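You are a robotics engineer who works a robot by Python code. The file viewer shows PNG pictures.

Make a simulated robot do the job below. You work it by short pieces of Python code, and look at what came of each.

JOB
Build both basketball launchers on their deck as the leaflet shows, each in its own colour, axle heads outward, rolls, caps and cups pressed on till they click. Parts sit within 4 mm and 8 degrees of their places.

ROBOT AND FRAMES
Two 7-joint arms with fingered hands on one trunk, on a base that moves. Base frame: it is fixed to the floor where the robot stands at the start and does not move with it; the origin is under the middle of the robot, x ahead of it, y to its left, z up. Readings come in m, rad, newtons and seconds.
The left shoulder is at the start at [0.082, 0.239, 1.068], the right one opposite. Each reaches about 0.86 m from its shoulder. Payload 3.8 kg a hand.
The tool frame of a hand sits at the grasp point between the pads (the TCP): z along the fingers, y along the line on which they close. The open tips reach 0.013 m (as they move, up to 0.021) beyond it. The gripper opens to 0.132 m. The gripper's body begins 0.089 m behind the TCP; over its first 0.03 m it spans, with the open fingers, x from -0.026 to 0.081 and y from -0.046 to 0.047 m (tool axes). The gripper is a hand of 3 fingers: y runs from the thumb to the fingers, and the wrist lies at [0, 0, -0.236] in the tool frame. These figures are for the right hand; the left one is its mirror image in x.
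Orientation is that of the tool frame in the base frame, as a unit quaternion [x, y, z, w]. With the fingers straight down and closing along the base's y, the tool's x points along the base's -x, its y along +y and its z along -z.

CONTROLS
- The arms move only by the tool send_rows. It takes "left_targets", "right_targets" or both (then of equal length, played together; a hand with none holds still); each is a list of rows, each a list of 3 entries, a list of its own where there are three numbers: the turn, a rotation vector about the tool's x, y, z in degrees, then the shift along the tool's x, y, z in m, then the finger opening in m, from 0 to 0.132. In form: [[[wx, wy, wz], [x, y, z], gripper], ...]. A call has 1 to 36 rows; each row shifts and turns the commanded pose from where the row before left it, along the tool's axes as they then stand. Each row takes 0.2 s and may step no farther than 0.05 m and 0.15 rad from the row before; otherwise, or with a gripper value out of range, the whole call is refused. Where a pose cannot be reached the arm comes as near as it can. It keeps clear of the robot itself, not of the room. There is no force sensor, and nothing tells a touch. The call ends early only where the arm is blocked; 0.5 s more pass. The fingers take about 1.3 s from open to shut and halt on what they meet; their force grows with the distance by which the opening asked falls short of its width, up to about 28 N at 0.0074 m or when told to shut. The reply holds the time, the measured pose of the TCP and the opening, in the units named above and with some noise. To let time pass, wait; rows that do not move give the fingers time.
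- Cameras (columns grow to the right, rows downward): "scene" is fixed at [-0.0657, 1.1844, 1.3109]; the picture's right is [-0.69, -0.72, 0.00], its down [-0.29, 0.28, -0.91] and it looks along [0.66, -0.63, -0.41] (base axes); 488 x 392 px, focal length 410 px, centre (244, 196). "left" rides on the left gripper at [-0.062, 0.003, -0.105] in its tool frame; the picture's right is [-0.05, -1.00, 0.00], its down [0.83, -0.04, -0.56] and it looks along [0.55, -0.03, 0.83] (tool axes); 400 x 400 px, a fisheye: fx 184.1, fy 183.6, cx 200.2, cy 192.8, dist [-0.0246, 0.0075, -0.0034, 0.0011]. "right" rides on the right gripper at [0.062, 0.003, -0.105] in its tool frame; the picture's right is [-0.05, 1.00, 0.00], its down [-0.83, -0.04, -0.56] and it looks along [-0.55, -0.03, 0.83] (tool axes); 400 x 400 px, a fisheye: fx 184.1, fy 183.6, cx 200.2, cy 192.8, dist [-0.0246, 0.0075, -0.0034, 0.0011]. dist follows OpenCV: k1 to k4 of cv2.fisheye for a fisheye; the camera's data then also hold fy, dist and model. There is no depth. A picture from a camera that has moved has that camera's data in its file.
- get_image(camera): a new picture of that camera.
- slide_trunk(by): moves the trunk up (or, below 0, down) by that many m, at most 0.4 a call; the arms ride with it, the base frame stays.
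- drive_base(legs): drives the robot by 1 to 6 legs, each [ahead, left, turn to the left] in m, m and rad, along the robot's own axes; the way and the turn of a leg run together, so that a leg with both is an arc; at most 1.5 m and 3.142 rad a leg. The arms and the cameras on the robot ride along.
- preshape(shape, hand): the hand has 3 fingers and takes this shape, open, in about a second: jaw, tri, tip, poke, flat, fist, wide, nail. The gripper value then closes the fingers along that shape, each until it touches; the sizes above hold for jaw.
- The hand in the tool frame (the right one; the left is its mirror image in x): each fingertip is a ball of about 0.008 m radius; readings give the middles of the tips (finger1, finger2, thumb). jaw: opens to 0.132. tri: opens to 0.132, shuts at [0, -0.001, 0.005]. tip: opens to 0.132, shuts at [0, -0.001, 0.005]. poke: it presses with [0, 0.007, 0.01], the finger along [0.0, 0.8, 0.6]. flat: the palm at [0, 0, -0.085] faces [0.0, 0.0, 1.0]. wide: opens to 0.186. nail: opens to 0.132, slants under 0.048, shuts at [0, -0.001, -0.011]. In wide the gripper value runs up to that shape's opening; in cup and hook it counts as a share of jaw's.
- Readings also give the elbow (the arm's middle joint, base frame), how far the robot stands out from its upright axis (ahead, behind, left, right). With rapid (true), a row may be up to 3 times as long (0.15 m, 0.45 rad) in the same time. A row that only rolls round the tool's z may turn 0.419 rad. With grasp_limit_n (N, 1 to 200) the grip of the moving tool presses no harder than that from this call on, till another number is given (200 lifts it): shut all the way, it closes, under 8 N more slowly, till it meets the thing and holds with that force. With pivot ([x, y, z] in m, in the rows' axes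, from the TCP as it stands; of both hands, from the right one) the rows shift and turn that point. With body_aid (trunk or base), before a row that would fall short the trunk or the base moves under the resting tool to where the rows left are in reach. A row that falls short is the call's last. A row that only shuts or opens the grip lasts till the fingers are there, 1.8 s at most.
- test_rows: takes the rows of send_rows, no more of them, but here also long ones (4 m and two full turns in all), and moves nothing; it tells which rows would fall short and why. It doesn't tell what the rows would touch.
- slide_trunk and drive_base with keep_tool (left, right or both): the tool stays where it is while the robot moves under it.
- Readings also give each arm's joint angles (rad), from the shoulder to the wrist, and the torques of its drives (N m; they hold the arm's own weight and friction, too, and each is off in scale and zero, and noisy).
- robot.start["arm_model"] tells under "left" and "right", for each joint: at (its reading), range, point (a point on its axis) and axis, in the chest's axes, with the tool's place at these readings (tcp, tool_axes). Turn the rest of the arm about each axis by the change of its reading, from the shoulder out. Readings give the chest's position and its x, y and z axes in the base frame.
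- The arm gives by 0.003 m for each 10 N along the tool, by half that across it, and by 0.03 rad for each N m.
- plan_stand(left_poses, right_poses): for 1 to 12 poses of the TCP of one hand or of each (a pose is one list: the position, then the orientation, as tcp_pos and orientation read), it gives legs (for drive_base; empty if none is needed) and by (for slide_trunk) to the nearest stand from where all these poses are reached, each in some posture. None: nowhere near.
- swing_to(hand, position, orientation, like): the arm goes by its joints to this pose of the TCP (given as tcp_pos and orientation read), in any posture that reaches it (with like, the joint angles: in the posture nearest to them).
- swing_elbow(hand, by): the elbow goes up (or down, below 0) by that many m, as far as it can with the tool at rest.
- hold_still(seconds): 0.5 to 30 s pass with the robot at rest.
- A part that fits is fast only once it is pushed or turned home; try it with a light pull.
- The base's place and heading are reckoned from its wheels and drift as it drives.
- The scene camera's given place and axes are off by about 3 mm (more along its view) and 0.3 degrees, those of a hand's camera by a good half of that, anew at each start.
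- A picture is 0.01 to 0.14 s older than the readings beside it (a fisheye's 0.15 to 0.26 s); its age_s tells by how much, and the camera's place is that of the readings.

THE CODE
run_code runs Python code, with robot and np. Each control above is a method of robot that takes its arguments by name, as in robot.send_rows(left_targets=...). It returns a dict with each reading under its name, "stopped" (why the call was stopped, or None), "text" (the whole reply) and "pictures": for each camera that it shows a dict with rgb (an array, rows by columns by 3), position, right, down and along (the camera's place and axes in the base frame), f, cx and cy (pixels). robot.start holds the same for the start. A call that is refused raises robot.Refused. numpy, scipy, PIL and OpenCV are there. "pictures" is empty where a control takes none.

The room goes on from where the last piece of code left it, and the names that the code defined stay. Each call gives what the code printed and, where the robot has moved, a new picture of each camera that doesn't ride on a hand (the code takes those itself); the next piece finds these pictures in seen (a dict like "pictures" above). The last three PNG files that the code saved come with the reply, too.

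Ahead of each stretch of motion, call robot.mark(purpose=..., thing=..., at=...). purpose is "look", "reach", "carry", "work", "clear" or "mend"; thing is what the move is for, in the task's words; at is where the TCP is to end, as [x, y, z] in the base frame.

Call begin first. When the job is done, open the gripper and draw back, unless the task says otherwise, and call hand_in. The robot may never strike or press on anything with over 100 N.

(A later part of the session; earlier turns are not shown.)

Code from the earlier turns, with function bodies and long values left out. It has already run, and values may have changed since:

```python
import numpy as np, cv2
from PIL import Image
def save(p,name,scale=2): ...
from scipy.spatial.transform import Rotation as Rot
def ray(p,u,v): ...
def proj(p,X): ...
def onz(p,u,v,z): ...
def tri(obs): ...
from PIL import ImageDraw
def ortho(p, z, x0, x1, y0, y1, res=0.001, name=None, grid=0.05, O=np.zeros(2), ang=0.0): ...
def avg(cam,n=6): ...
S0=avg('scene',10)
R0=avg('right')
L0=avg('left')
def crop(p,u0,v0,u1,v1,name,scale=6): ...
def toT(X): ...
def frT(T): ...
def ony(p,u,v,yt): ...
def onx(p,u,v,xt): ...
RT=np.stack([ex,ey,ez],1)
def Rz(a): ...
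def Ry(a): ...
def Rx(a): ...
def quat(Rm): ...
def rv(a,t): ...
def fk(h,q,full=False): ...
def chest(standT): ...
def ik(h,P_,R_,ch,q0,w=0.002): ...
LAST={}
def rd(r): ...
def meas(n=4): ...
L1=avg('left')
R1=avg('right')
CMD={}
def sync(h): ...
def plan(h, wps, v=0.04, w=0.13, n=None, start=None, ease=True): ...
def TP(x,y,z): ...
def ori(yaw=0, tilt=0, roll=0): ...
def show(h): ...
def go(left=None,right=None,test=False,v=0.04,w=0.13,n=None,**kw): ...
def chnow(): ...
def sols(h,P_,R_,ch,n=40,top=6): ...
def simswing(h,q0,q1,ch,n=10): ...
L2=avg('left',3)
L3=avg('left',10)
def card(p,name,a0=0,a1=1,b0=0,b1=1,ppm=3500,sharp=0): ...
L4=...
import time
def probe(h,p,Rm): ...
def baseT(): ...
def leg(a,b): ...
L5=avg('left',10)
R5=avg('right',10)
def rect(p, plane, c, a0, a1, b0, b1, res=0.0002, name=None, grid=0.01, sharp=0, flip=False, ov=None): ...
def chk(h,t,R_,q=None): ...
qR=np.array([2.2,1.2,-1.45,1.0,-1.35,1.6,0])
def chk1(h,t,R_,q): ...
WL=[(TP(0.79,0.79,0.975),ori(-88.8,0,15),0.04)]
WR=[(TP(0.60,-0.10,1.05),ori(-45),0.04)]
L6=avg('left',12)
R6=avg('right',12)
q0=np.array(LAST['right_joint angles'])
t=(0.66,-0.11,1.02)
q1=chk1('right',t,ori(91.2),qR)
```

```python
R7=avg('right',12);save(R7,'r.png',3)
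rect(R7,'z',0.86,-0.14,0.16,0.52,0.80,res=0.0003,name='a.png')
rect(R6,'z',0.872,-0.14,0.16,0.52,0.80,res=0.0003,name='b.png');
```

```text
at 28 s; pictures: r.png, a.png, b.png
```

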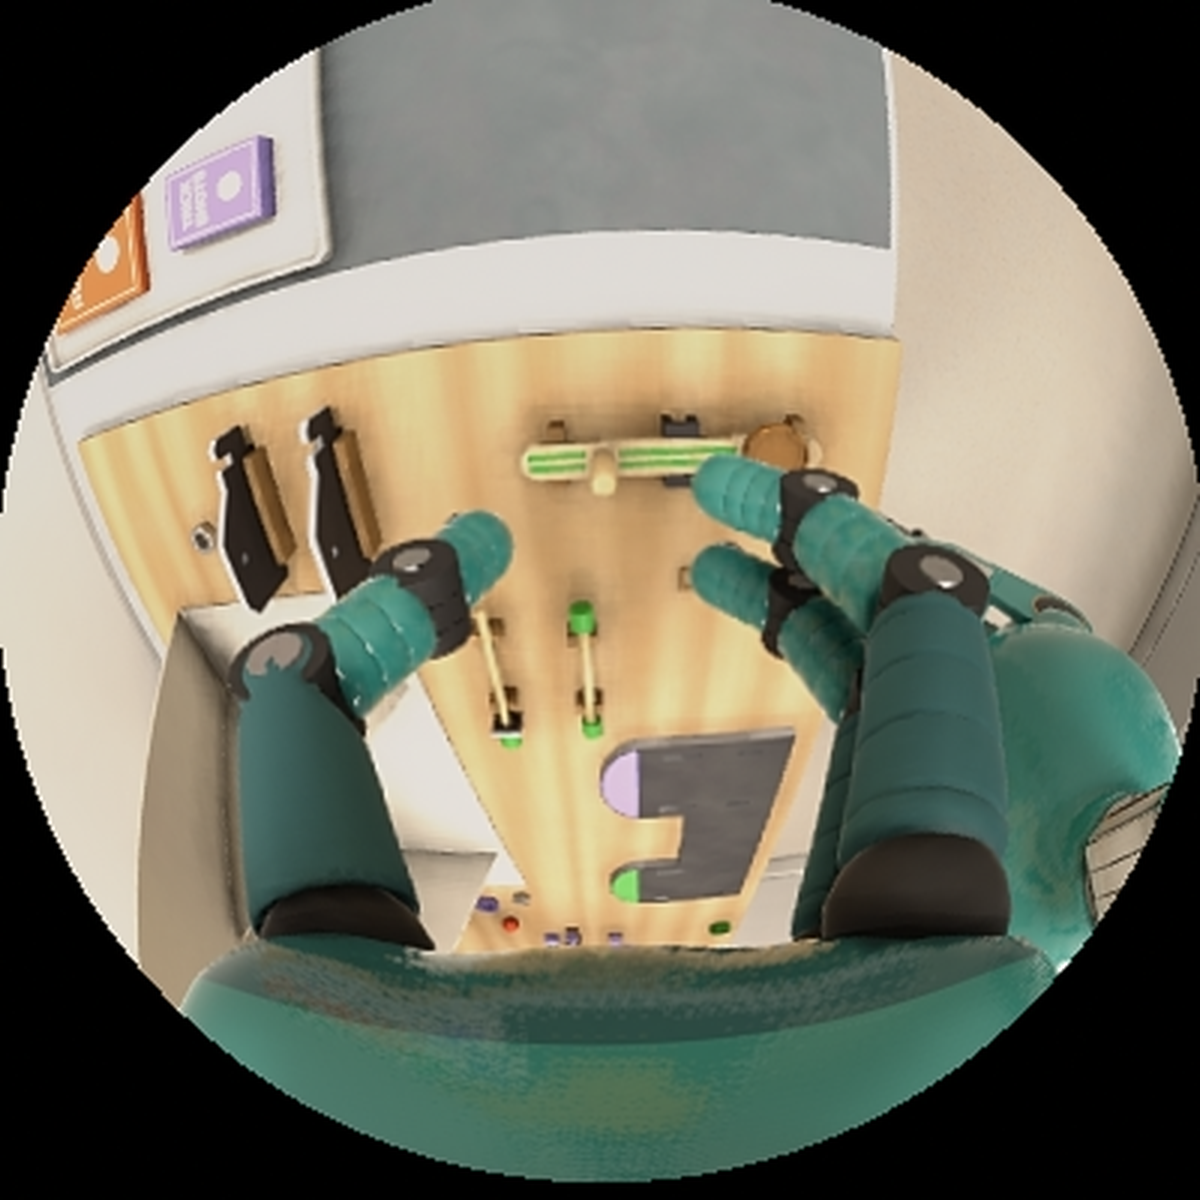

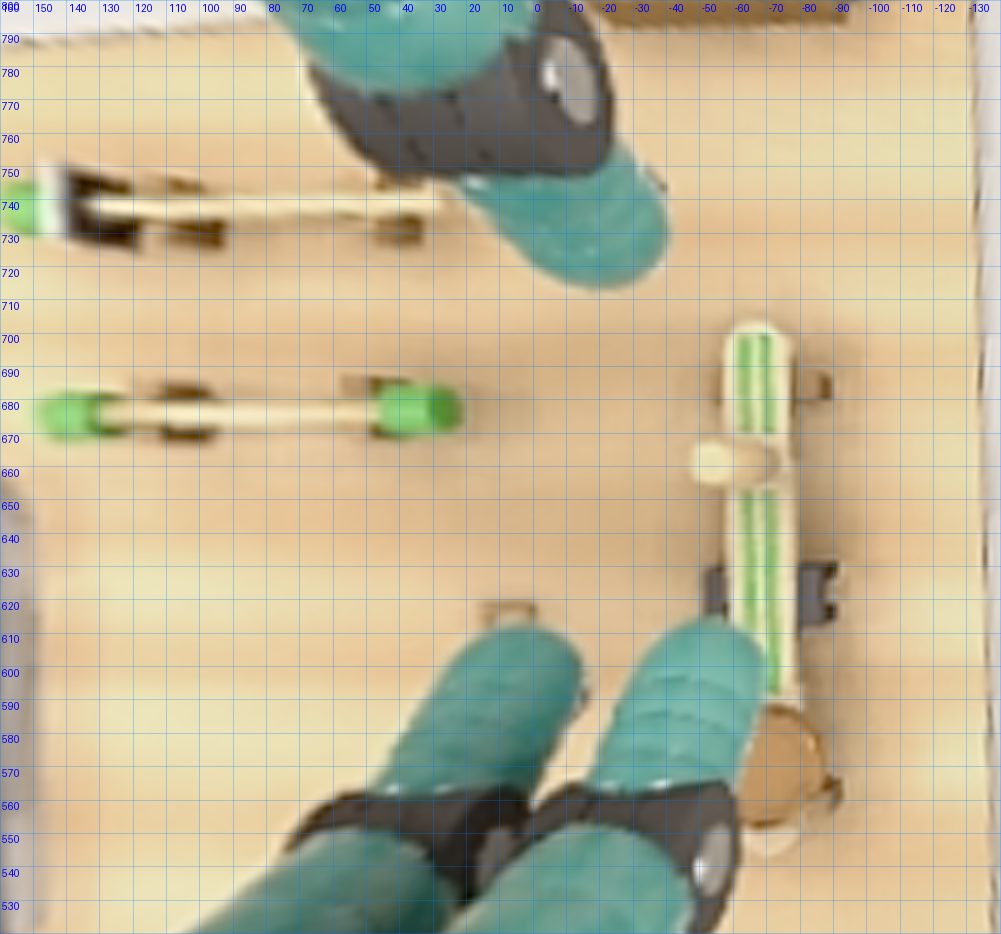

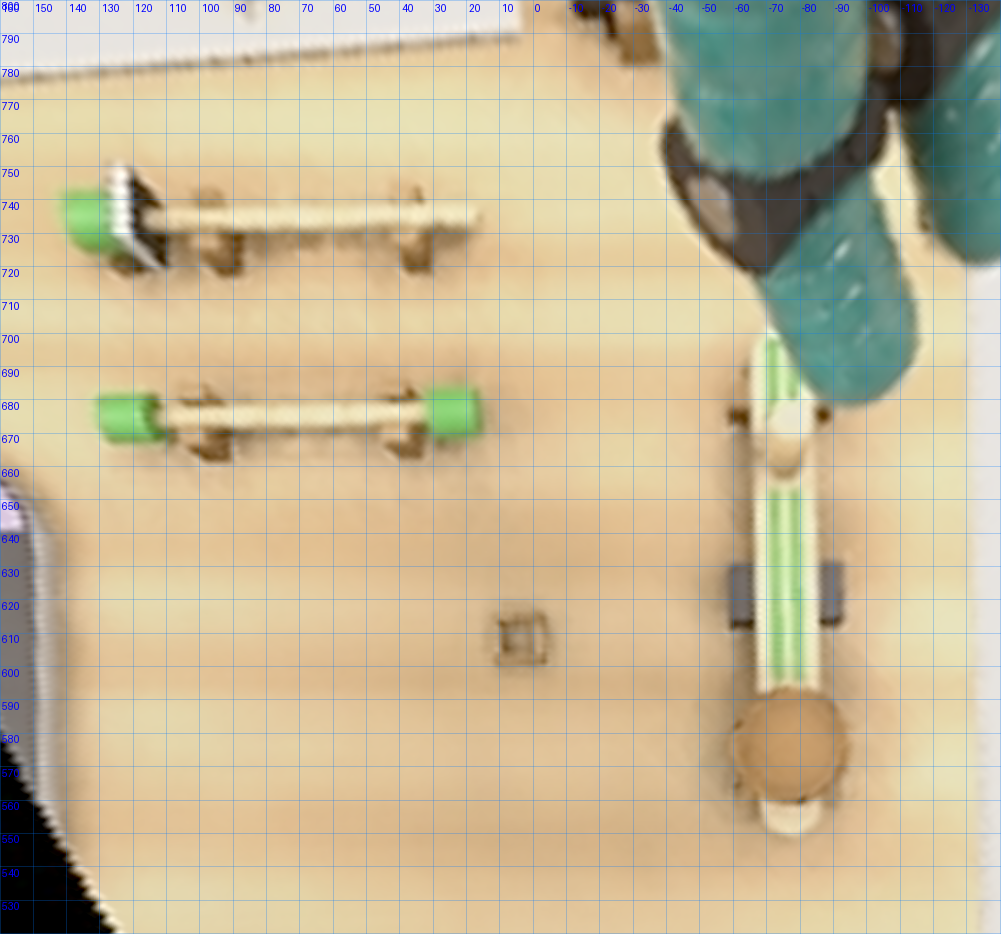

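```python
WR=[(TP(0.797,-0.052,0.965),ori(91.2,0,8),None)]
robot.mark(purpose='reach',thing='side panel',at=WR[-1][0].tolist())
go(right=WR)
R8=avg('right',12);save(R8,'r.png',3);S8=avg('scene',8)
```

```text
right T [ 0.7983 -0.0519  0.9659] err mm [1.3 0.1 0.9] rot err [0.26 0.03 0.02] grip 0.0405 q [1.934, 1.389, -1.218, 1.197, -1.304, 1.709, 0.283] elbow [ 0.508  -0.1395  1.1407]
at 29 s; pictures: scene, r.png
```

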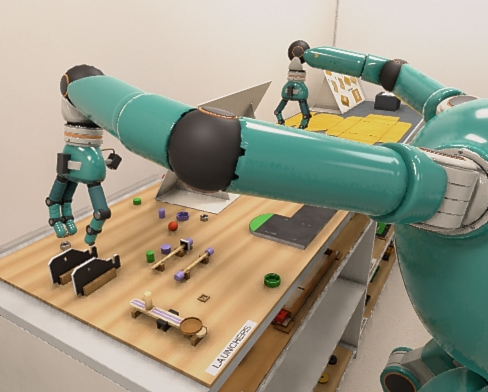

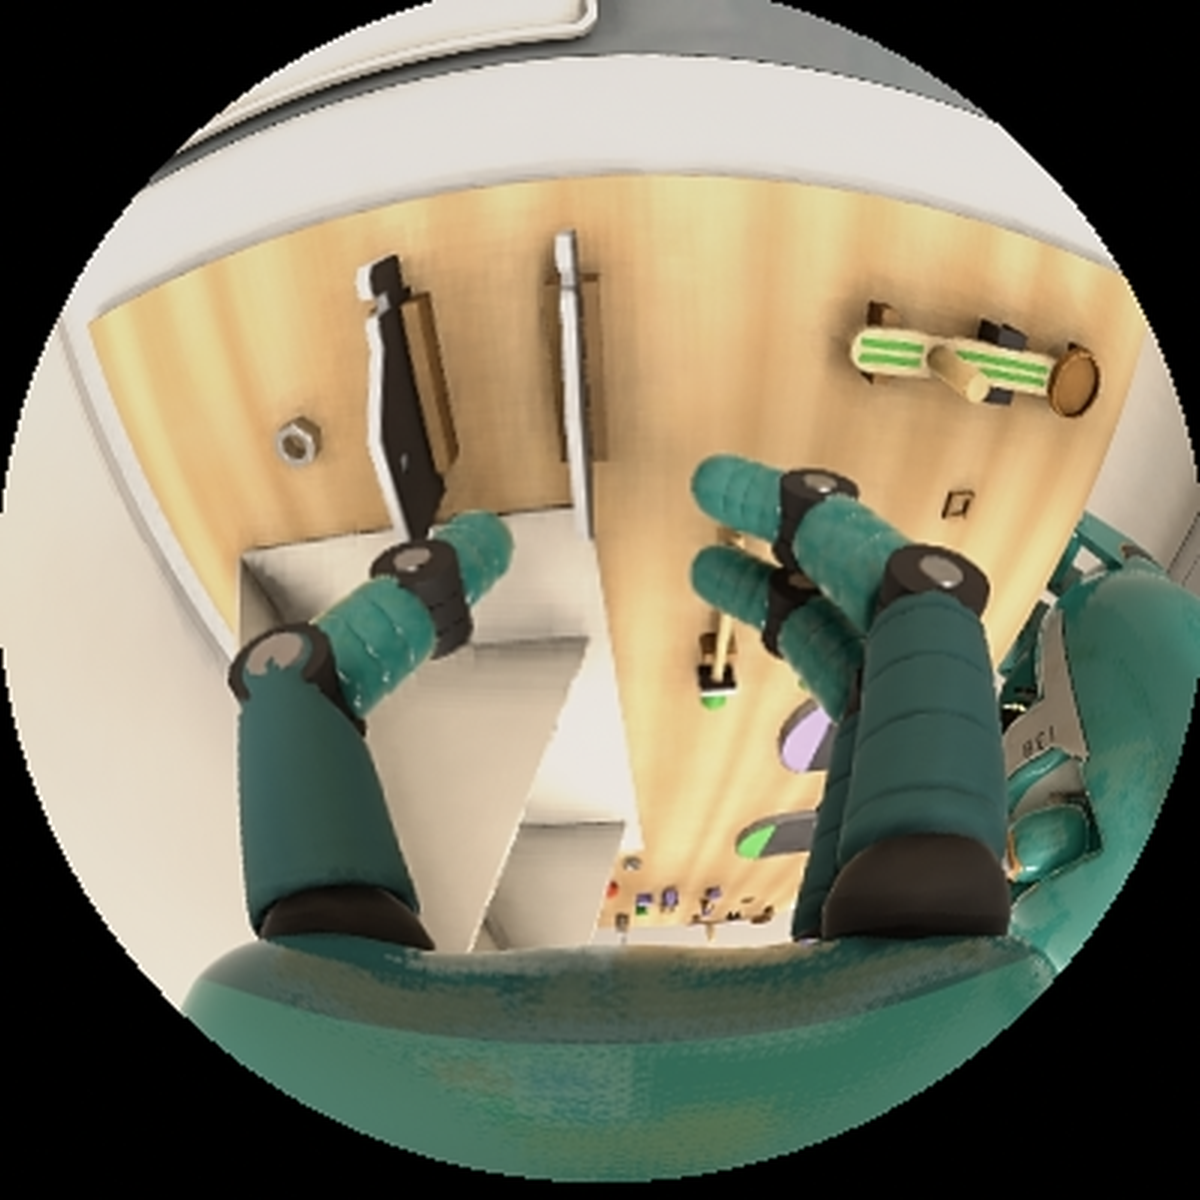

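```python
L8=avg('left',12)
print(L6['position'],L8['position'],L6['along'],L8['along'],L6['right'],L8['right'])
print(LAST['left_tcp_pos'],LAST['left_orientation'],LAST['left_joint angles'])
for h,p in(('left',L8),('right',R8)):
    Rm=Rot.from_quat(LAST[h+'_orientation']).as_matrix()
    print(Rm.T@(p['position']-np.array(LAST[h+'_tcp_pos'])),Rm.T@p['right'],Rm.T@p['down'],Rm.T@p['along'],CMD[h][1].T@(p['position']-CMD[h][0]))
a=cv2.cvtColor(L6['rgb'],cv2.COLOR_RGB2GRAY)[20:150,110:330].astype(np.float32);b=cv2.cvtColor(L8['rgb'],cv2.COLOR_RGB2GRAY)[20:150,110:330].astype(np.float32)
print(cv2.phaseCorrelate(a,b),np.abs(a-b).mean())
import os;print(os.cpu_count(),os.listdir('.')[:30])
```

```text
[0.579  0.8905 1.0583] [0.5764 0.8904 1.0589] [-0.2374  0.7095 -0.6635] [-0.242   0.7099 -0.6615] [-0.9436 -0.3307 -0.016 ] [-0.9418 -0.336  -0.0161]
[0.5517, 0.9718, 0.9737] [0.591, 0.796, 0.078, -0.103] [2.119, 1.384, -1.492, 1.264, -1.566, 1.742, -2.812]
[-0.0604  0.0003 -0.1042] [-0.0514 -0.9988  0.0005] [ 0.8303 -0.0429 -0.5556] [ 0.555  -0.0281  0.8314] [-0.0614  0.0021 -0.1033]
[ 0.0599  0.0037 -0.104 ] [-0.0528  0.9986 -0.0007] [-0.8305 -0.0443 -0.5554] [-0.5546 -0.0286  0.8317] [ 0.0602  0.0023 -0.1046]
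((0.7157875299520384, 0.4691150537044422), 0.9804190488587682) 5.350664
2 ['now.json', '.link', 'left0.png', 'r.png', '.new', 'a.png', '.mark', 'c2.png', 'c.png', '.shown', 'o1.png', 'right0.png', 'l.png', 'scene0.png', 'card.png', 'printed.txt', 'c1.png', 'o2.png', 'pics', 'b.png']
at 29 s; pictures: none, as the robot has not moved
```

```python
from scipy.ndimage import map_coordinates
from scipy.spatial import ConvexHull
PR={};SG={}
def par(n,v,s=None):
    PR[n]=np.array(v,float).ravel().copy();SG[n]=[PR[n].copy(),np.broadcast_to(np.array(s if s is not None else 1.0,float),PR[n].shape).copy()]
def rvm(v):
    t=np.sqrt(v@v)
    return np.eye(3) if t<1e-12 else rv(v/t,t)
def rz(a): c,s=np.cos(a),np.sin(a);return np.array([[c,-s,0],[s,c,0],[0,0,1.]])
VW={}
def hmask(p):
    im=p['rgb'].astype(int);R_,G_,B_=im[...,0],im[...,1],im[...,2]
    m=((G_>R_+12)&(B_>R_+8)&(abs(G_-B_)<35)).astype(np.uint8)
    m=cv2.morphologyEx(m,cv2.MORPH_OPEN,np.ones((3,3),np.uint8))
    m2=cv2.morphologyEx(m,cv2.MORPH_CLOSE,cv2.getStructuringElement(cv2.MORPH_ELLIPSE,(25,25)))
    kn=(cv2.dilate(m,cv2.getStructuringElement(cv2.MORPH_ELLIPSE,(15,15)))>0)&(im.max(-1)<60)
    m=cv2.dilate(((m2>0)|kn).astype(np.uint8),np.ones((5,5),np.uint8))
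    if p.get('model'):
        vv,uu=np.mgrid[:400,:400];m[np.hypot(uu-200,vv-193)>192]=1;m[305:]=1
    return m>0
def addview(n,p,cam_,st,objs=None):
    VW[n]=dict(p=p,cam=cam_,st=st,mask=hmask(p),img=p['rgb'].astype(np.float32),objs=objs)
    par('v_'+n,np.zeros(6),[0.0008]*3+[0.002]*3 if cam_!='scene' else 1e-6)
def camW(n,pr=None):
    pr=pr or PR;v=VW[n];p=v['p'];C=np.stack([p['right'],p['down'],p['along']],1)
    u_,_,vt=np.linalg.svd(C);C=u_@vt
    m=pr['m_'+v['cam']];e=pr['v_'+n];s=pr['st%s'%v['st']]
    pos=p['position']+C@m[:3]+e[:3];C=rvm(e[3:])@C@rvm(m[3:6])
    Q=rz(-s[0]);pos=Q@pos+[s[1],s[2],0];C=Q@C
    q=dict(p);q.update(position=pos,right=C[:,0],down=C[:,1],along=C[:,2])
    k=pr['k_'+v['cam']];q['f']=p['f']*(1+k[0]);q['cx']=p['cx']+k[1];q['cy']=p['cy']+k[2]
    if 'fy' in p:q['fy']=p['fy']*(1+k[0])
    return q
for c in('left','right'): par('m_'+c,np.zeros(6),[0.002]*3+[0.005]*3);par('k_'+c,[0,0,0],[1e-3,0.4,0.4])
par('m_scene',np.zeros(6),[0.003,0.003,0.005]+[0.006]*3);par('k_scene',[0,0,0],[1e-3,0.4,0.4])
# stance: W = Rz(-a) X + o
def st_from(a,pT,pW):
    X=frT([pT[0],pT[1],0]);o=np.array([pW[0],pW[1],0])-rz(-a)@X;return [a,o[0],o[1]]
par('st2',st_from(np.radians(16.73),(0.5171,0.308),(0.52,0.29)),[0.1,0.1,0.1])
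par('st0',st_from(np.radians(15.7),(0.517,0.294),(0.52,0.29)),[0.1,0.1,0.1])
par('st1',st_from(np.radians(16.0),(0.517,0.30),(0.52,0.29)),[0.1,0.1,0.1])
for n,p,c,s in [('S0',S0,'scene',0),('L0',L0,'left',0),('R0',R0,'right',0),('L1',L1,'left',1),('R1',R1,'right',1),('L2',L2,'left',1),('L3',L3,'left',1),('L4',L4,'left',1),('L5',L5,'left',2),('R5',R5,'right',2),('L6',L6,'left',2),('L8',L8,'left',2),('R6',R6,'right',2),('R7',R7,'right',2),('R8',R8,'right',2)]: addview(n,p,c,s)
def rectW(n,plane,c,a0,a1,b0,b1,**k):
    p=dict(camW(n))
    for key in('position','right','down','along'): p[key]=RT@p[key]
    return rect(p,plane,c,a0,a1,b0,b1,**k)
def stack(ims,name,vert=True):
    Wd=max(i.width for i in ims) if vert else sum(i.width for i in ims);H=sum(i.height for i in ims) if vert else max(i.height for i in ims)
    o=Image.new('RGB',(Wd,H));t=0
    for i in ims:
        o.paste(i,(0,t) if vert else (t,0));t+=i.height if vert else i.width
    o.save(name)
stack([rectW(n,'z',0.868,0.12,0.47,0.50,0.70,res=0.0005,grid=0.02) for n in('L1','R1','L2')],'a.png')
stack([rectW(n,'z',0.868,0.12,0.47,0.50,0.70,res=0.0005,grid=0.02) for n in('R5','L0','S0')],'b.png')
```

```text
at 29 s; pictures: a.png, b.png
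```

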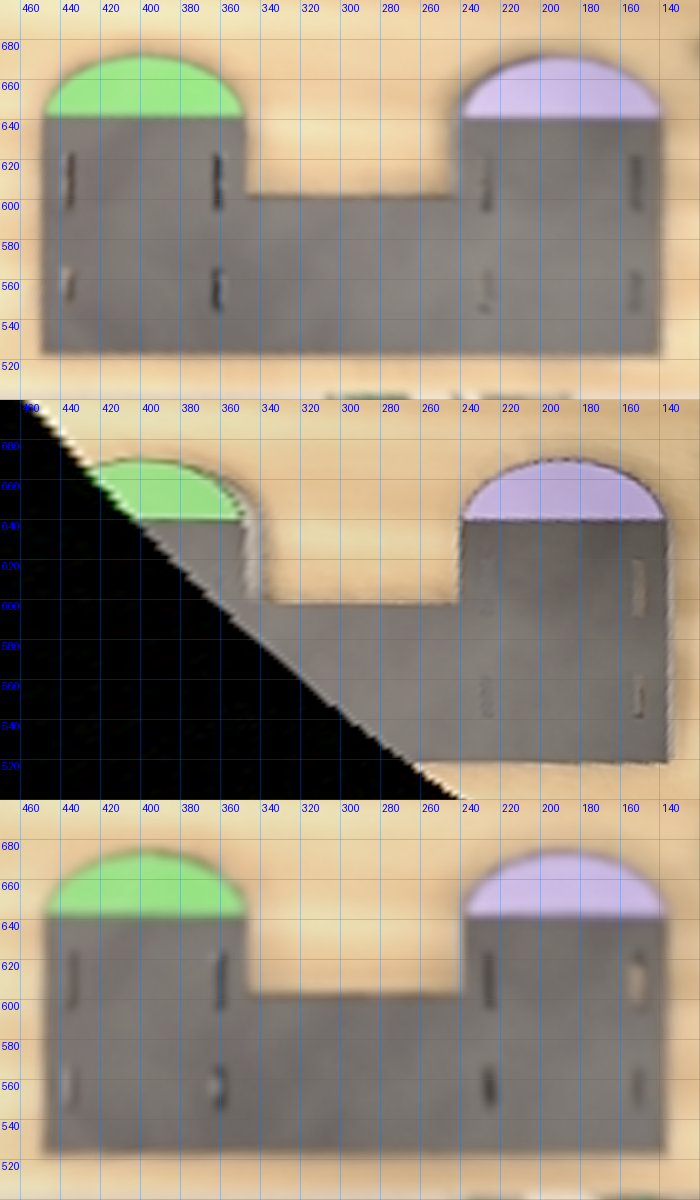

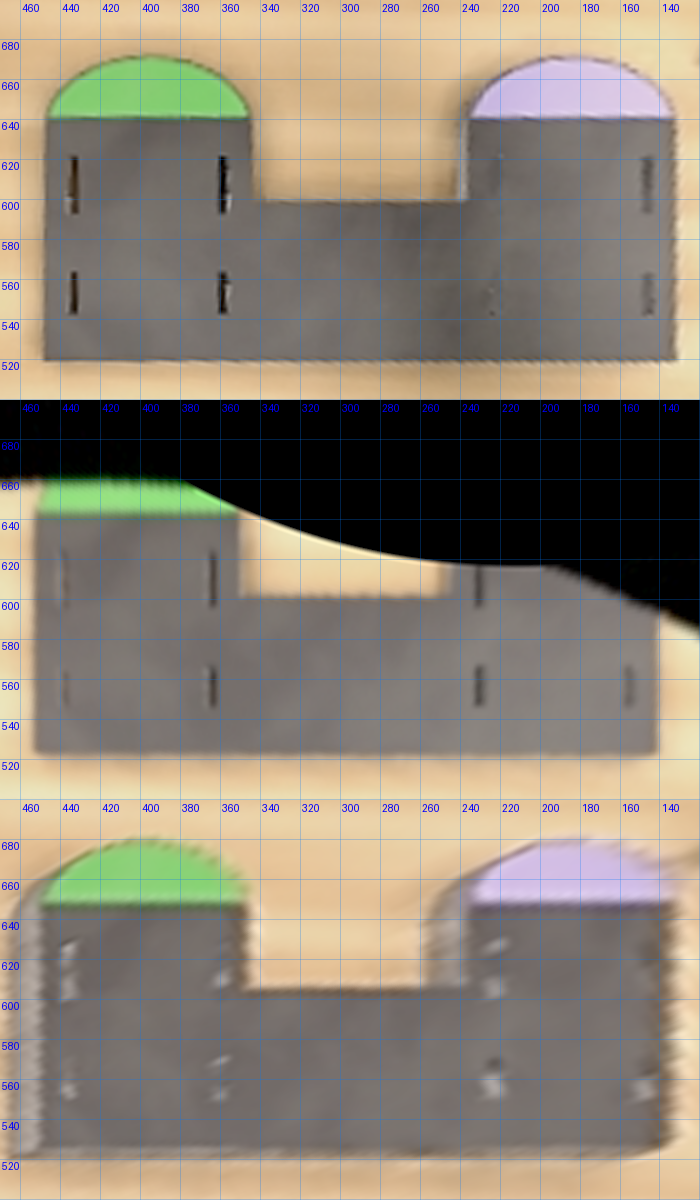

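```python
OBJ={}
GRAY=np.array([.5,.4,.1]);GRN=np.array([.5,-1,.5]);PUR=np.array([0,1.3,-1.3]);RED=np.array([-.3,1,0]);W2W=np.array([-1.,0,1]);BLU=np.array([0,0,1.])
par('zt',[0.859],0.01);par('zd',[0.868],0.01)
par('deck',[0.52,0.29,0],[1e-5,1e-5,1e-5])
par('dk',[0.157,0.054,0.079,0.121,0.151],0.01)
def deckX(pr,U): 
    d=pr['deck'];return np.asarray(U,float)@rz(d[2]).T+[d[0],d[1],0]
def deckV(pr):
    w,wi,un,uc,ut=pr['dk'];z=pr['zd'][0];m=(w+wi)/2
    return deckX(pr,[[0,-w,z],[0,w,z],[uc-.006,w,z],[uc-.006,wi,z],[un,wi,z],[un,-wi,z],[uc-.006,-wi,z],[uc-.006,-w,z],[uc,w-.004,z],[uc,wi+.004,z],[uc,-wi-.004,z],[uc,-w+.004,z],[0.05,0,z],[0.09,m,z],[0.09,-m,z],[0.14,m,z],[0.14,-m,z]])
def deckS(V,p,uv):
    out=[];c=p['position']
    for i,j,k,n in[(0,1,12,(-1,0)),(1,2,13,(0,1)),(3,4,13,(0,-1)),(4,5,12,(1,0)),(5,6,14,(0,1)),(7,0,14,(0,-1))]:
        if (c-V[i])[:2]@n<0.0: out.append((i,j,k,GRAY))
    return out+[(8,9,15,-np.array([0,1.,0])),(10,11,16,-np.array([.3,.3,.4]))]
OBJ['deck']=(['deck','dk','zd'],deckV,deckS)
par('tab',[0.495,1.03,-0.148,0.838,0],0.02)
def tabV(pr):
    x0,x1,y0,y1,a=pr['tab'];z=pr['zt'][0]
    return (np.array([[x0,y0,z],[x0,y1,z],[x1,y1,z],[x1,y0,z],[0.75,0.3,z]])-[.75,.3,0])@rz(a).T+[.75,.3,0]
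def tabS(V,p,uv):
    c=p['position'];return [(i,j,4,W2W) for i,j,n in[(0,1,(-1,0)),(1,2,(0,1)),(2,3,(1,0)),(3,0,(0,-1))] if (c-V[i])[:2]@n<0]
OBJ['tab']=(['tab','zt'],tabV,tabS)
def hullS(ch):
    def f(V,p,uv):
        h=ConvexHull(uv[:-1]).vertices;return [(h[i],h[(i+1)%len(h)],len(V)-1,ch) for i in range(len(h))]
    return f
TH=np.linspace(0,2*np.pi,20,endpoint=False);CIR=np.stack([np.cos(TH),np.sin(TH),0*TH],1)
def vcyl(name,dim,ch):
    def f(pr):
        r_,h=pr[dim];c=np.r_[pr[name],pr['zt']];return np.vstack([c+r_*CIR,c+r_*CIR+[0,0,h],c+[0,0,h/2]])
    OBJ[name]=([name,dim,'zt'],f,hullS(ch))
k=np.arange(300)+.5;SPH=np.stack([np.cos(k*2.39996)*np.sqrt(1-(1-2*k/300)**2),np.sin(k*2.39996)*np.sqrt(1-(1-2*k/300)**2),1-2*k/300],1)
def ball(name):
    OBJ[name]=([name,'rball','zt'],lambda pr:np.r_[pr[name],pr['zt']+pr['rball']]+np.vstack([SPH*pr['rball'],[0,0,0]]),hullS(RED))
def triW(obs): return tri([(camW(n),u/s,v/s) for n,u,v,s in obs])
for nm,obs in dict(ball1=[('R5',808,599,3),('L1',207,95,2)],ball2=[('L4',700,322,3),('L3',455,274,3),('L5',1180,481,3)],capG=[('L4',394,388,3),('R5',701,756,3),('L5',1089,444,3)],capP=[('L5',832,655,3),('L1',152,176,2)],rollG=[('L5',786,638,3),('L1',120,192,2)],rollP=[('L5',1020,560,3),('R5',743,672,3)],cupG=[('R5',930,184,3),('L1',250,384,2),('L5',708,862,3)],cupP=[('R5',724,621,3),('L1',269,49,2),('L5',1001,619,3)]).items():
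    X,e=triW(obs);print(nm,X,e);par(nm,X[:2],0.02)
par('rball',[0.0105],0.003);par('dcap',[0.0095,0.012],0.003);par('droll',[0.007,0.018],0.003);par('dcup',[0.015,0.011],0.003)
ball('ball1');ball('ball2')
for n,d,c in[('capG','dcap',GRN),('capP','dcap',PUR),('rollG','droll',GRN),('rollP','droll',PUR),('cupG','dcup',GRN),('cupP','dcup',PUR)]: vcyl(n,d,c)
print('Lnear tall top',triW([('L5',560,554,3),('L8',618,472,3)]),'Lfar',triW([('L5',595,432,3),('L8',437,468,3)]))
print('Rnear notch',triW([('R7',310,425,3),('R8',565,238,3)]),'Rfar',triW([('R7',216,446,3),('R8',364,278,3)]))
```

```text
ball1 [0.8068 0.5217 0.874 ] [array([-0.2, -0. ]), array([-0.2,  0.1])]
ball2 [1.0207 0.3001 0.8691] [array([ 1.4, -0.3]), array([-0.9,  0.3]), array([-0.2, -0.1])]
capG [0.9824 0.4586 0.8666] [array([1.2, 0.2]), array([0.7, 0.1]), array([ 0.1, -0.1])]
capP [0.7641 0.6008 0.8667] [array([-0.1,  0.1]), array([ 0. , -0.1])]
rollG [0.7685 0.6418 0.8697] [array([-0.2,  0.2]), array([ 0. , -0.2])]
rollP [0.877  0.4827 0.8687] [array([ 0., -0.]), array([ 0., -0.])]
cupG [0.5272 0.5867 0.8642] [array([-0.1,  0.4]), array([ 0.3, -0. ]), array([-0.3,  0.2])]
cupP [0.8288 0.4641 0.8641] [array([-0.3, -0.1]), array([-0.4, -0.2]), array([-0.2,  0.1])]
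Lnear tall top (array([0.7966, 0.7947, 0.9076]), [array([-0.6,  0.8]), array([-1.2, -0.8])]) Lfar (array([0.8594, 0.796 , 0.9076]), [array([-0.3,  0.2]), array([-0.4, -0.2])])
Rnear notch (array([ 0.8001, -0.1305,  0.8829]), [array([-0.2, -0.5]), array([0.3, 0.8])]) Rfar (array([ 0.8681, -0.128 ,  0.8813]), [array([0.1, 0.1]), array([-0.1, -0.2])])
at 29 s; pictures: none, as the robot has not moved
```

```python
# panel frame: a (length, tall end -> notch), c (thickness), b (up from shoulder)
par('pn',[0.102,0.047,0.041,0.007,0.048,0.072,0.028,0.0815,0.0885,0.015,0.098,0.023,0.004],0.002)
def pose6(v): return np.array(v[:3]),rz(v[5])@rvm(np.array([v[3],0,0]))@rvm(np.array([0,v[4],0]))
def pnOut(pr):
    Ln,H,h0,a1,a2,a3,h3,n0,n1,hn,a4,h4,t=pr['pn']
    return np.array([[0,0],[0,h0],[a1,H],[a2,H],[a3,h3],[n0,h3],[n0,hn],[n1,hn],[n1,h3],[a4,h3],[Ln,h4],[Ln,0]]),t
def panelV(name):
    def f(pr):
        o,t=pnOut(pr);n=len(o);c,Rm=pose6(pr[name])
        d=np.roll(o,-1,0)-o;nn=np.stack([-d[:,1],d[:,0]],1);nn/=np.linalg.norm(nn,axis=1)[:,None]
        mid=(o+np.roll(o,-1,0))/2-0.002*nn
        U=np.vstack([np.c_[q[:,0],np.full(n,s*t/2),q[:,1]] for q,s in((o,1),(o,-1),(mid,1),(mid,-1))])
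        return U@Rm.T+c
    return f
def panelS(V,p,uv,edges=(0,1,2,3,4,8,9,10)):
    n=len(V)//4;c=p['position'];out=[];nrm=V[0]-V[n];nrm/=np.linalg.norm(nrm)
    for e in edges:
        e2=(e+1)%n;m=(V[e]+V[e2])/2;no=m-V[2*n+e];no/=np.linalg.norm(no);vd=c-m;vd/=np.linalg.norm(vd)
        rim=vd@no
        for s,o in((1,0),(-1,n)):
            fv=s*(vd@nrm)
            if fv>0.06 and (rim>0.35 or rim<-0.05): out.append((o+e,o+e2,2*n+o+e,GRAY))
            elif fv<=0.06 and rim>0.35: out.append((o+e,o+e2,(n-o)+e,-BLU))
    return out
def addpanel(name,v):
    par(name,v,[0.01]*3+[0.03,0.003,0.03]);OBJ[name]=([name,'pn'],panelV(name),panelS)
addpanel('pL1',[0.7955,0.7975,0.867,0,0,-np.pi/2]);addpanel('pL2',[0.858,0.7975,0.867,0,0,-np.pi/2])
addpanel('pR1',[0.80,-0.029,0.867,0,0,-np.pi/2]);addpanel('pR2',[0.862,-0.029,0.867,0,0,-np.pi/2])
def measure(vn,on,rng_=2.5,step=2.5,thr=7):
    v=VW[vn];p=camW(vn);V=OBJ[on][1](PR);uv=proj(p,V)
    if ((V-p['position'])@p['along']).max()<0.01: return None
    I,J,Tt,Tg,N=[],[],[],[],[]
    ss=np.arange(-rng_-1,rng_+1.01,0.25)
    try: segs=OBJ[on][2](V,p,uv)
    except Exception: return None
    for i,j,k_,ch in segs:
        Lp=np.linalg.norm(uv[i]-uv[j]);n=int(np.clip(Lp/step,1,40))
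        t=(np.arange(n)+.5)/n
        if Lp>8: t=0.5+(t-.5)*(1-3/Lp)
        X=V[i]+np.outer(t,V[j]-V[i]);u=proj(p,X);tg=proj(p,X+1e-3*(V[j]-V[i]))-u
        nn=np.stack([-tg[:,1],tg[:,0]],1);nn/=np.linalg.norm(nn,axis=1)[:,None]+1e-12
        dk=V[k_]-V[i];e=(V[j]-V[i]);dk=dk-e*(dk@e)/(e@e)
        sg=np.sign(np.sum(nn*(u-proj(p,X+1e-3*dk)),1));nn*=sg[:,None]
        H_,W_=v['mask'].shape
        ok=(u[:,0]>5)&(u[:,0]<W_-6)&(u[:,1]>5)&(u[:,1]<H_-6)
        for a in np.where(ok)[0]:
            if v['mask'][int(round(u[a,1])),int(round(u[a,0]))]: continue
            tt=np.array([-nn[a,1],nn[a,0]]);offs=(-1,0,1) if Lp>8 else (0,)
            pts=u[a]+ss[None,:,None]*nn[a]+np.array(offs)[:,None,None]*tt
            pr_=cv2.remap(v['img'],pts[...,0].astype(np.float32),pts[...,1].astype(np.float32),cv2.INTER_CUBIC).mean(0)@ch
            g=(pr_[6:]-pr_[:-6])/1.5;sc=ss[3:-3];b=np.argmax(g*np.exp(-(sc/(1.5*rng_))**2))
            while 0<b<len(g)-1 and max(g[b-1],g[b+1])>g[b]: b+=1 if g[b+1]>g[b-1] else -1
            if b==0 or b==len(g)-1 or g[b]<thr: continue
            s_=sc[b]+0.25*0.5*(g[b-1]-g[b+1])/(g[b-1]-2*g[b]+g[b+1]-1e-9)
            I.append(i);J.append(j);Tt.append(t[a]);Tg.append(u[a]+s_*nn[a]);N.append(nn[a])
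    if len(I)<3: return None
    return dict(v=vn,o=on,I=np.array(I),J=np.array(J),t=np.array(Tt)[:,None],tg=np.array(Tg),n=np.array(N))
def resid(m,p,V): return np.sum((proj(p,V[m['I']]*(1-m['t'])+V[m['J']]*m['t'])-m['tg'])*m['n'],1)
def vdeps(vn): v=VW[vn];return ['m_'+v['cam'],'k_'+v['cam'],'v_'+vn,'st%s'%v['st']]
def fit(pairs,free=None,its=4,rngs=None,sig=0.6,verbose=True):
    global COV,MS
    for it in range(its):
        rg=rngs[it] if rngs else 2.0
        MS=[m for m in (measure(v,o,rg) for v,o in pairs) if m]
        names=sorted({n for m in MS for n in vdeps(m['v'])+OBJ[m['o']][0]})
        if free is not None: names=[n for n in names if free(n)]
        off={};K=0
        for n in names: off[n]=K;K+=len(PR[n])
        for inner in range(3):
            A=np.zeros((K,K));b=np.zeros(K)
            cams={v:camW(v) for v in {m['v'] for m in MS}};Vs={o:OBJ[o][1](PR) for o in {m['o'] for m in MS}}
            dC={};dV={}
            def pert(n,i):
                pr=dict(PR);x=PR[n].copy();x[i]+=1e-6;pr[n]=x;return pr
            for v in cams: dC[v]=[(off[n]+i,camW(v,pert(n,i))) for n in vdeps(v) if n in off for i in range(len(PR[n]))]
            for o in Vs: dV[o]=[(off[n]+i,OBJ[o][1](pert(n,i))) for n in OBJ[o][0] if n in off for i in range(len(PR[n]))]
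            for m in MS:
                p=cams[m['v']];V=Vs[m['o']];r0=resid(m,p,V);m['r']=r0
                idx=[i for i,_ in dC[m['v']]]+[i for i,_ in dV[m['o']]]
                if not idx: continue
                Jm=np.array([(resid(m,q,V)-r0)/1e-6 for _,q in dC[m['v']]]+[(resid(m,p,q)-r0)/1e-6 for _,q in dV[m['o']]]).T
                c_=0.4 if rg<=2.5 else 1.5
                w=1/(1+(r0/c_)**2)/sig**2*min(1,(30/len(r0))**0.5)
                np.add.at(A,np.ix_(idx,idx),Jm.T@(Jm*w[:,None]));np.add.at(b,idx,Jm.T@(w*r0))
            for n in names:
                sl=slice(off[n],off[n]+len(PR[n]));A[sl,sl]+=np.diag(1/SG[n][1]**2);b[sl]+=(PR[n]-SG[n][0])/SG[n][1]**2
            D=1/np.sqrt(np.diag(A));dx=-D*np.linalg.solve(A*D[:,None]*D,b*D)
            for n in names: PR[n]=PR[n]+dx[off[n]:off[n]+len(PR[n])]
    Ci=np.sqrt(np.diag(np.linalg.inv(A*D[:,None]*D)))*D
    COV={n:Ci[off[n]:off[n]+len(PR[n])] for n in names}
    if verbose:
        for v in dict.fromkeys(m['v'] for m in MS):
            print(v,' '.join('%s:%d/%.2f'%(m['o'],len(m['r']),np.median(np.abs(m['r']))) for m in MS if m['v']==v),'| dv',np.round(PR['v_'+v]*1000,1))
def pp(*ns):
    for n in ns: print(n,np.round(PR[n]*1000,1),'+-',np.round(COV[n]*1000,1) if n in COV else '')
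PAIRS=[(v,o) for v,os_ in dict(S0='deck tab ball1 capG capP rollG rollP cupG cupP pL1',L0='deck tab cupG',R0='deck tab ball1',L1='deck tab ball1 capP rollG cupG cupP',R1='deck tab cupP rollP pR1',L2='deck tab ball1 ball2 capG rollP cupP',L3='tab ball2 capG',L4='tab ball2 capG rollP cupP pL1 pL2',L5='tab ball2 capG capP rollG rollP cupG cupP pL1 pL2',R5='deck tab ball1 capG rollP cupG cupP',L6='tab rollG pL1 pL2',L8='tab rollG pL1 pL2',R6='deck tab',R7='deck tab pR1 pR2 ball1',R8='tab pR1 pR2').items() for o in os_.split()]
t0=time.time()
fit([x for x in PAIRS if x[1][0]!='p'],its=4,rngs=[5,4,2.5,2],verbose=False)
fit(PAIRS,its=4,rngs=[4,3,2,1.5]);print(time.time()-t0)
pp(*[n for n in PR if not n.startswith('v_')])
```

```text
S0 deck:47/0.06 tab:44/0.21 ball1:36/0.13 capG:22/0.28 capP:24/0.22 rollG:26/0.22 rollP:26/0.17 cupG:24/0.24 cupP:22/0.17 pL1:43/0.22 | dv [-0. -0. -0.  0.  0. -0.]
L0 deck:57/0.08 cupG:22/0.29 | dv [ 0.   0.1 -0.2  0.4  0.2 -0.4]
R0 deck:28/0.08 tab:52/0.09 ball1:21/0.11 | dv [ 0.1 -0.1 -0.6 -0.1  0.7 -0.3]
L1 deck:132/0.14 tab:45/0.14 ball1:39/0.16 capP:22/0.23 rollG:24/0.26 cupG:22/0.37 cupP:22/0.31 | dv [-0.1  0.4  0.2 -0.2  0.3  2.1]
R1 deck:47/0.07 tab:59/0.11 cupP:23/0.13 rollP:24/0.19 pR1:33/0.32 | dv [ 0.5 -0.2  0.1 -1.4 -0.4  0.4]
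L2 deck:101/0.13 tab:127/0.15 ball1:27/0.11 ball2:37/0.13 capG:22/0.39 rollP:22/0.23 cupP:22/0.26 | dv [-0.5  0.7  0.8  2.2  0.1  0.2]
L3 tab:75/0.16 ball2:37/0.16 capG:22/0.28 | dv [-0.7  0.7  0.2 -0.   0.8 -0.5]
L4 tab:75/0.19 ball2:39/0.18 capG:22/0.20 rollP:24/0.22 cupP:22/0.35 pL1:21/0.40 pL2:25/0.35 | dv [ 0.8 -1.5  0.8 -0.9 -0.5 -1. ]
L5 tab:85/0.18 capG:22/0.27 capP:22/0.22 rollG:24/0.36 rollP:24/0.19 cupG:16/0.42 cupP:22/0.19 pL1:45/0.14 pL2:46/0.12 | dv [ 0.5 -0.  -1.1  1.2 -1.6 -1.1]
R5 deck:160/0.10 tab:74/0.12 ball1:37/0.17 capG:22/0.18 rollP:24/0.19 cupG:22/0.20 cupP:22/0.22 | dv [ 0.4 -1.   0.4 -0.6 -1.2  0.1]
L6 tab:42/0.16 rollG:13/0.22 pL1:66/0.17 pL2:73/0.12 | dv [-1.7  0.3  0.2  1.2  1.   3.5]
L8 tab:43/0.17 rollG:14/0.15 pL1:66/0.18 pL2:72/0.12 | dv [ 1.2  0.4 -0.5 -0.1  0.3 -0.9]
R6 tab:27/0.10 | dv [-0.   0.9 -0.4  1.6  0.5  0.4]
R7 deck:51/0.09 tab:30/0.14 pR1:40/0.12 pR2:44/0.10 | dv [ 0.7 -0.1  0.5  2.   1.  -0.3]
R8 tab:49/0.15 pR1:74/0.20 pR2:67/0.09 | dv [-1.2 -0.5 -0.2 -1.6  1.1 -0. ]
20.104791402816772
m_left [ 0.2  2.1 -0.3  0.8  3.1 -1.2] +- [0.6 0.8 1.  1.8 1.9 1.2]
k_left [  -0.8  177.6 -192.4] +- [  0.8 317.8 258.5]
m_right [ 0.  -2.5  0.5 -2.5  3.   1.5] +- [0.6 0.8 1.  1.9 2.1 1.3]
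k_right [   0.3   37.  -340.8] +- [  0.8 343.5 306.6]
m_scene [ 1.5  1.4  0.5 -1.8  1.1  0. ] +- [1.9 1.5 1.9 1.4 2.  1.2]
k_scene [ -0.  -15.4 -26.2] +- [  1.  393.  394.3]
st2 [291.4  -3.4  -7.6] +- [1.5 0.8 1.2]
st0 [273.    0.1 -10.2] +- [2.1 1.1 1.5]
st1 [279.7   1.1  -8.5] +- [1.7 0.9 1.5]
zt [859.] +- [1.2]
zd [868.] +- [1.2]
deck [520. 290.   0.] +- [0. 0. 0.]
dk [157.2  53.1  79.7 121.5 151. ] +- [ 0.3  0.4  0.3  0.3 10. ]
tab [ 496.2 1035.7 -153.3  826.6   -0.4] +- [0.3 0.6 0.6 0.7 1.2]
ball1 [808.5 522.1] +- [0.5 0.4]
ball2 [1019.9  296.3] +- [0.6 0.6]
capG [982.3 456.1] +- [0.6 0.6]
capP [763.8 600.2] +- [0.6 0.5]
rollG [767.5 641.8] +- [0.6 0.5]
rollP [876.3 482. ] +- [0.6 0.5]
cupG [525.4 584.6] +- [0.5 0.5]
cupP [828.2 462.8] +- [0.5 0.4]
rball [11.3] +- [0.1]
dcap [ 9.4 13.5] +- [0.2 0.4]
droll [ 7.1 20.3] +- [0.1 0.4]
dcup [14.4 11.4] +- [0.2 0.4]
pn [101.   47.8  39.9   8.5  48.3  73.1  28.4  81.5  88.5  15.   97.7  22.8   4.7] +- [0.7 1.2 1.4 1.4 0.8 0.8 1.2 2.  2.  2.  1.4 1.8 0.1]
pL1 [  796.5   797.    867.    -11.1     0.1 -1569.2] +- [ 1.   0.8  1.6 13.   2.9  4.9]
pL2 [  859.1   796.7   867.7     0.8     0.2 -1572.2] +- [0.9 0.9 1.6 9.4 2.9 3.5]
pR1 [  798.    -34.7   864.2   -14.3    -0.1 -1566.8] +- [ 1.   1.   1.9 10.1  2.9  4. ]
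pR2 [  860.    -34.3   866.3    -5.4     0.2 -1569.5] +- [ 1.2  1.   2.  15.6  3.   5.8]
at 29 s; pictures: none, as the robot has not moved
```

```python
STN=2
def setframe():
    global RT,OFF
    s=PR['st%s'%STN];RT=rz(s[0]);OFF=np.array([s[1],s[2],0])
setframe()
def toT(X): return np.asarray(X,float)@RT+OFF
def frT(T): return (np.asarray(T,float)-OFF)@RT.T
a3=np.radians(3.0);b3=np.radians(33.7)
_c=np.stack([[0,1.,0],[-np.cos(b3),0,-np.sin(b3)],[-np.sin(b3),0,np.cos(b3)]],1)
MN={'right':(rz(a3)@np.array([0.062,0,-0.105]),rz(a3)@_c)}
_M=np.diag([-1.,1,1]);MN['left']=(_M@MN['right'][0],_M@MN['right'][1]@np.diag([-1.,1,1]))
print(MN)
def snap(h,n,k=10):
    p=avg(h,k)
    if h!='scene':
        Rm=Rot.from_quat(LAST[h+'_orientation']).as_matrix();tp=np.array(LAST[h+'_tcp_pos'])
        C=np.stack([p['right'],p['down'],p['along']],1);C2=Rm@MN[h][1]
        C=Rot.from_matrix(np.array([C,C2])).mean().as_matrix()
        p['position']=(p['position']+tp+Rm@MN[h][0])/2;p['right'],p['down'],p['along']=C.T
        p['tips']=np.array(LAST[h+'_fingertips'])
    addview(n,p,h,STN if h!='scene' else 0)
    if h!='scene': SG['v_'+n][1][:]=[0.0006]*3+[0.0015]*3
    return p
def toolW(n,pr=None):
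    pr=dict(pr or PR);h=VW[n]['cam'];pr['m_'+h]=np.zeros(6);p=camW(n,pr)
    Rm=np.stack([p['right'],p['down'],p['along']],1)@MN[h][1].T
    return p['position']-Rm@MN[h][0],Rm
def resync(n):
    h=VW[n]['cam'];p,Rm=toolW(n);d=p-toT(CMD[h][0]);a=np.degrees(Rot.from_matrix(Rm@(RT.T@CMD[h][1]).T).as_rotvec())
    CMD[h][0]=frT(p);CMD[h][1]=RT@Rm;print('resync',h,np.round(p*1000,1),'d',np.round(d*1000,1),np.round(a,2))
def overlay(n,objs,box=None,scale=4,name=None,extra=None,tips=False,gam=0.8):
    p=camW(n);H_,W_=p['rgb'].shape[:2];u0,v0,u1,v1=box or (0,0,W_,H_)
    src=(255*(p['rgb']/255.)**gam).astype(np.uint8)
    im=Image.fromarray(src[v0:v1,u0:u1]).resize(((u1-u0)*scale,(v1-v0)*scale),Image.BICUBIC);d=ImageDraw.Draw(im,'RGBA')
    f=lambda X:[tuple(q) for q in (proj(p,X)-[u0,v0]+0.5)*scale]
    for o in objs:
        V=OBJ[o][1](PR)
        for i,j,k_,ch in OBJ[o][2](V,p,proj(p,V)): d.line(f(np.linspace(V[i],V[j],8)),fill=(255,0,0,170))
    for X in extra or []: d.line(f(np.array(X)),fill=(0,80,255,220))
    if tips is not False:
        tp,Rm=toolW(n)
        for t in (p['tips'] if tips is True else tips):
            X=tp+Rm@np.array(t)+0.008*SPH;hh=ConvexHull(proj(p,X)).vertices;d.line(f(X[np.r_[hh,hh[0]]]),fill=(255,255,0,220))
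    if name: im.save(name)
    return im
overlay('L8',['pL1','pL2','tab'],(100,40,300,220),6,'a.png',tips=LAST['left_fingertips'])
overlay('R8',['pR1','pR2','tab'],(100,60,300,240),6,'b.png',tips=LAST['right_fingertips'])
resync('L8');resync('R8')
```

```text
{'right': (array([ 0.0619,  0.0032, -0.105 ]), array([[-0.0523, -0.8308, -0.5541],
       [ 0.9986, -0.0435, -0.029 ],
       [ 0.    , -0.5548,  0.832 ]])), 'left': (array([-0.0619,  0.0032, -0.105 ]), array([[-0.0523,  0.8308,  0.5541],
       [-0.9986, -0.0435, -0.029 ],
       [ 0.    , -0.5548,  0.832 ]]))}
resync left [802.8 766.5 972.8] d [-0.2  0.8 -2.2] [-0.09  0.18  0.02]
resync right [791.7 -74.2 964.9] d [-0.6  2.  -0.1] [0.23 0.15 0.  ]
at 29 s; pictures: a.png, b.png
```

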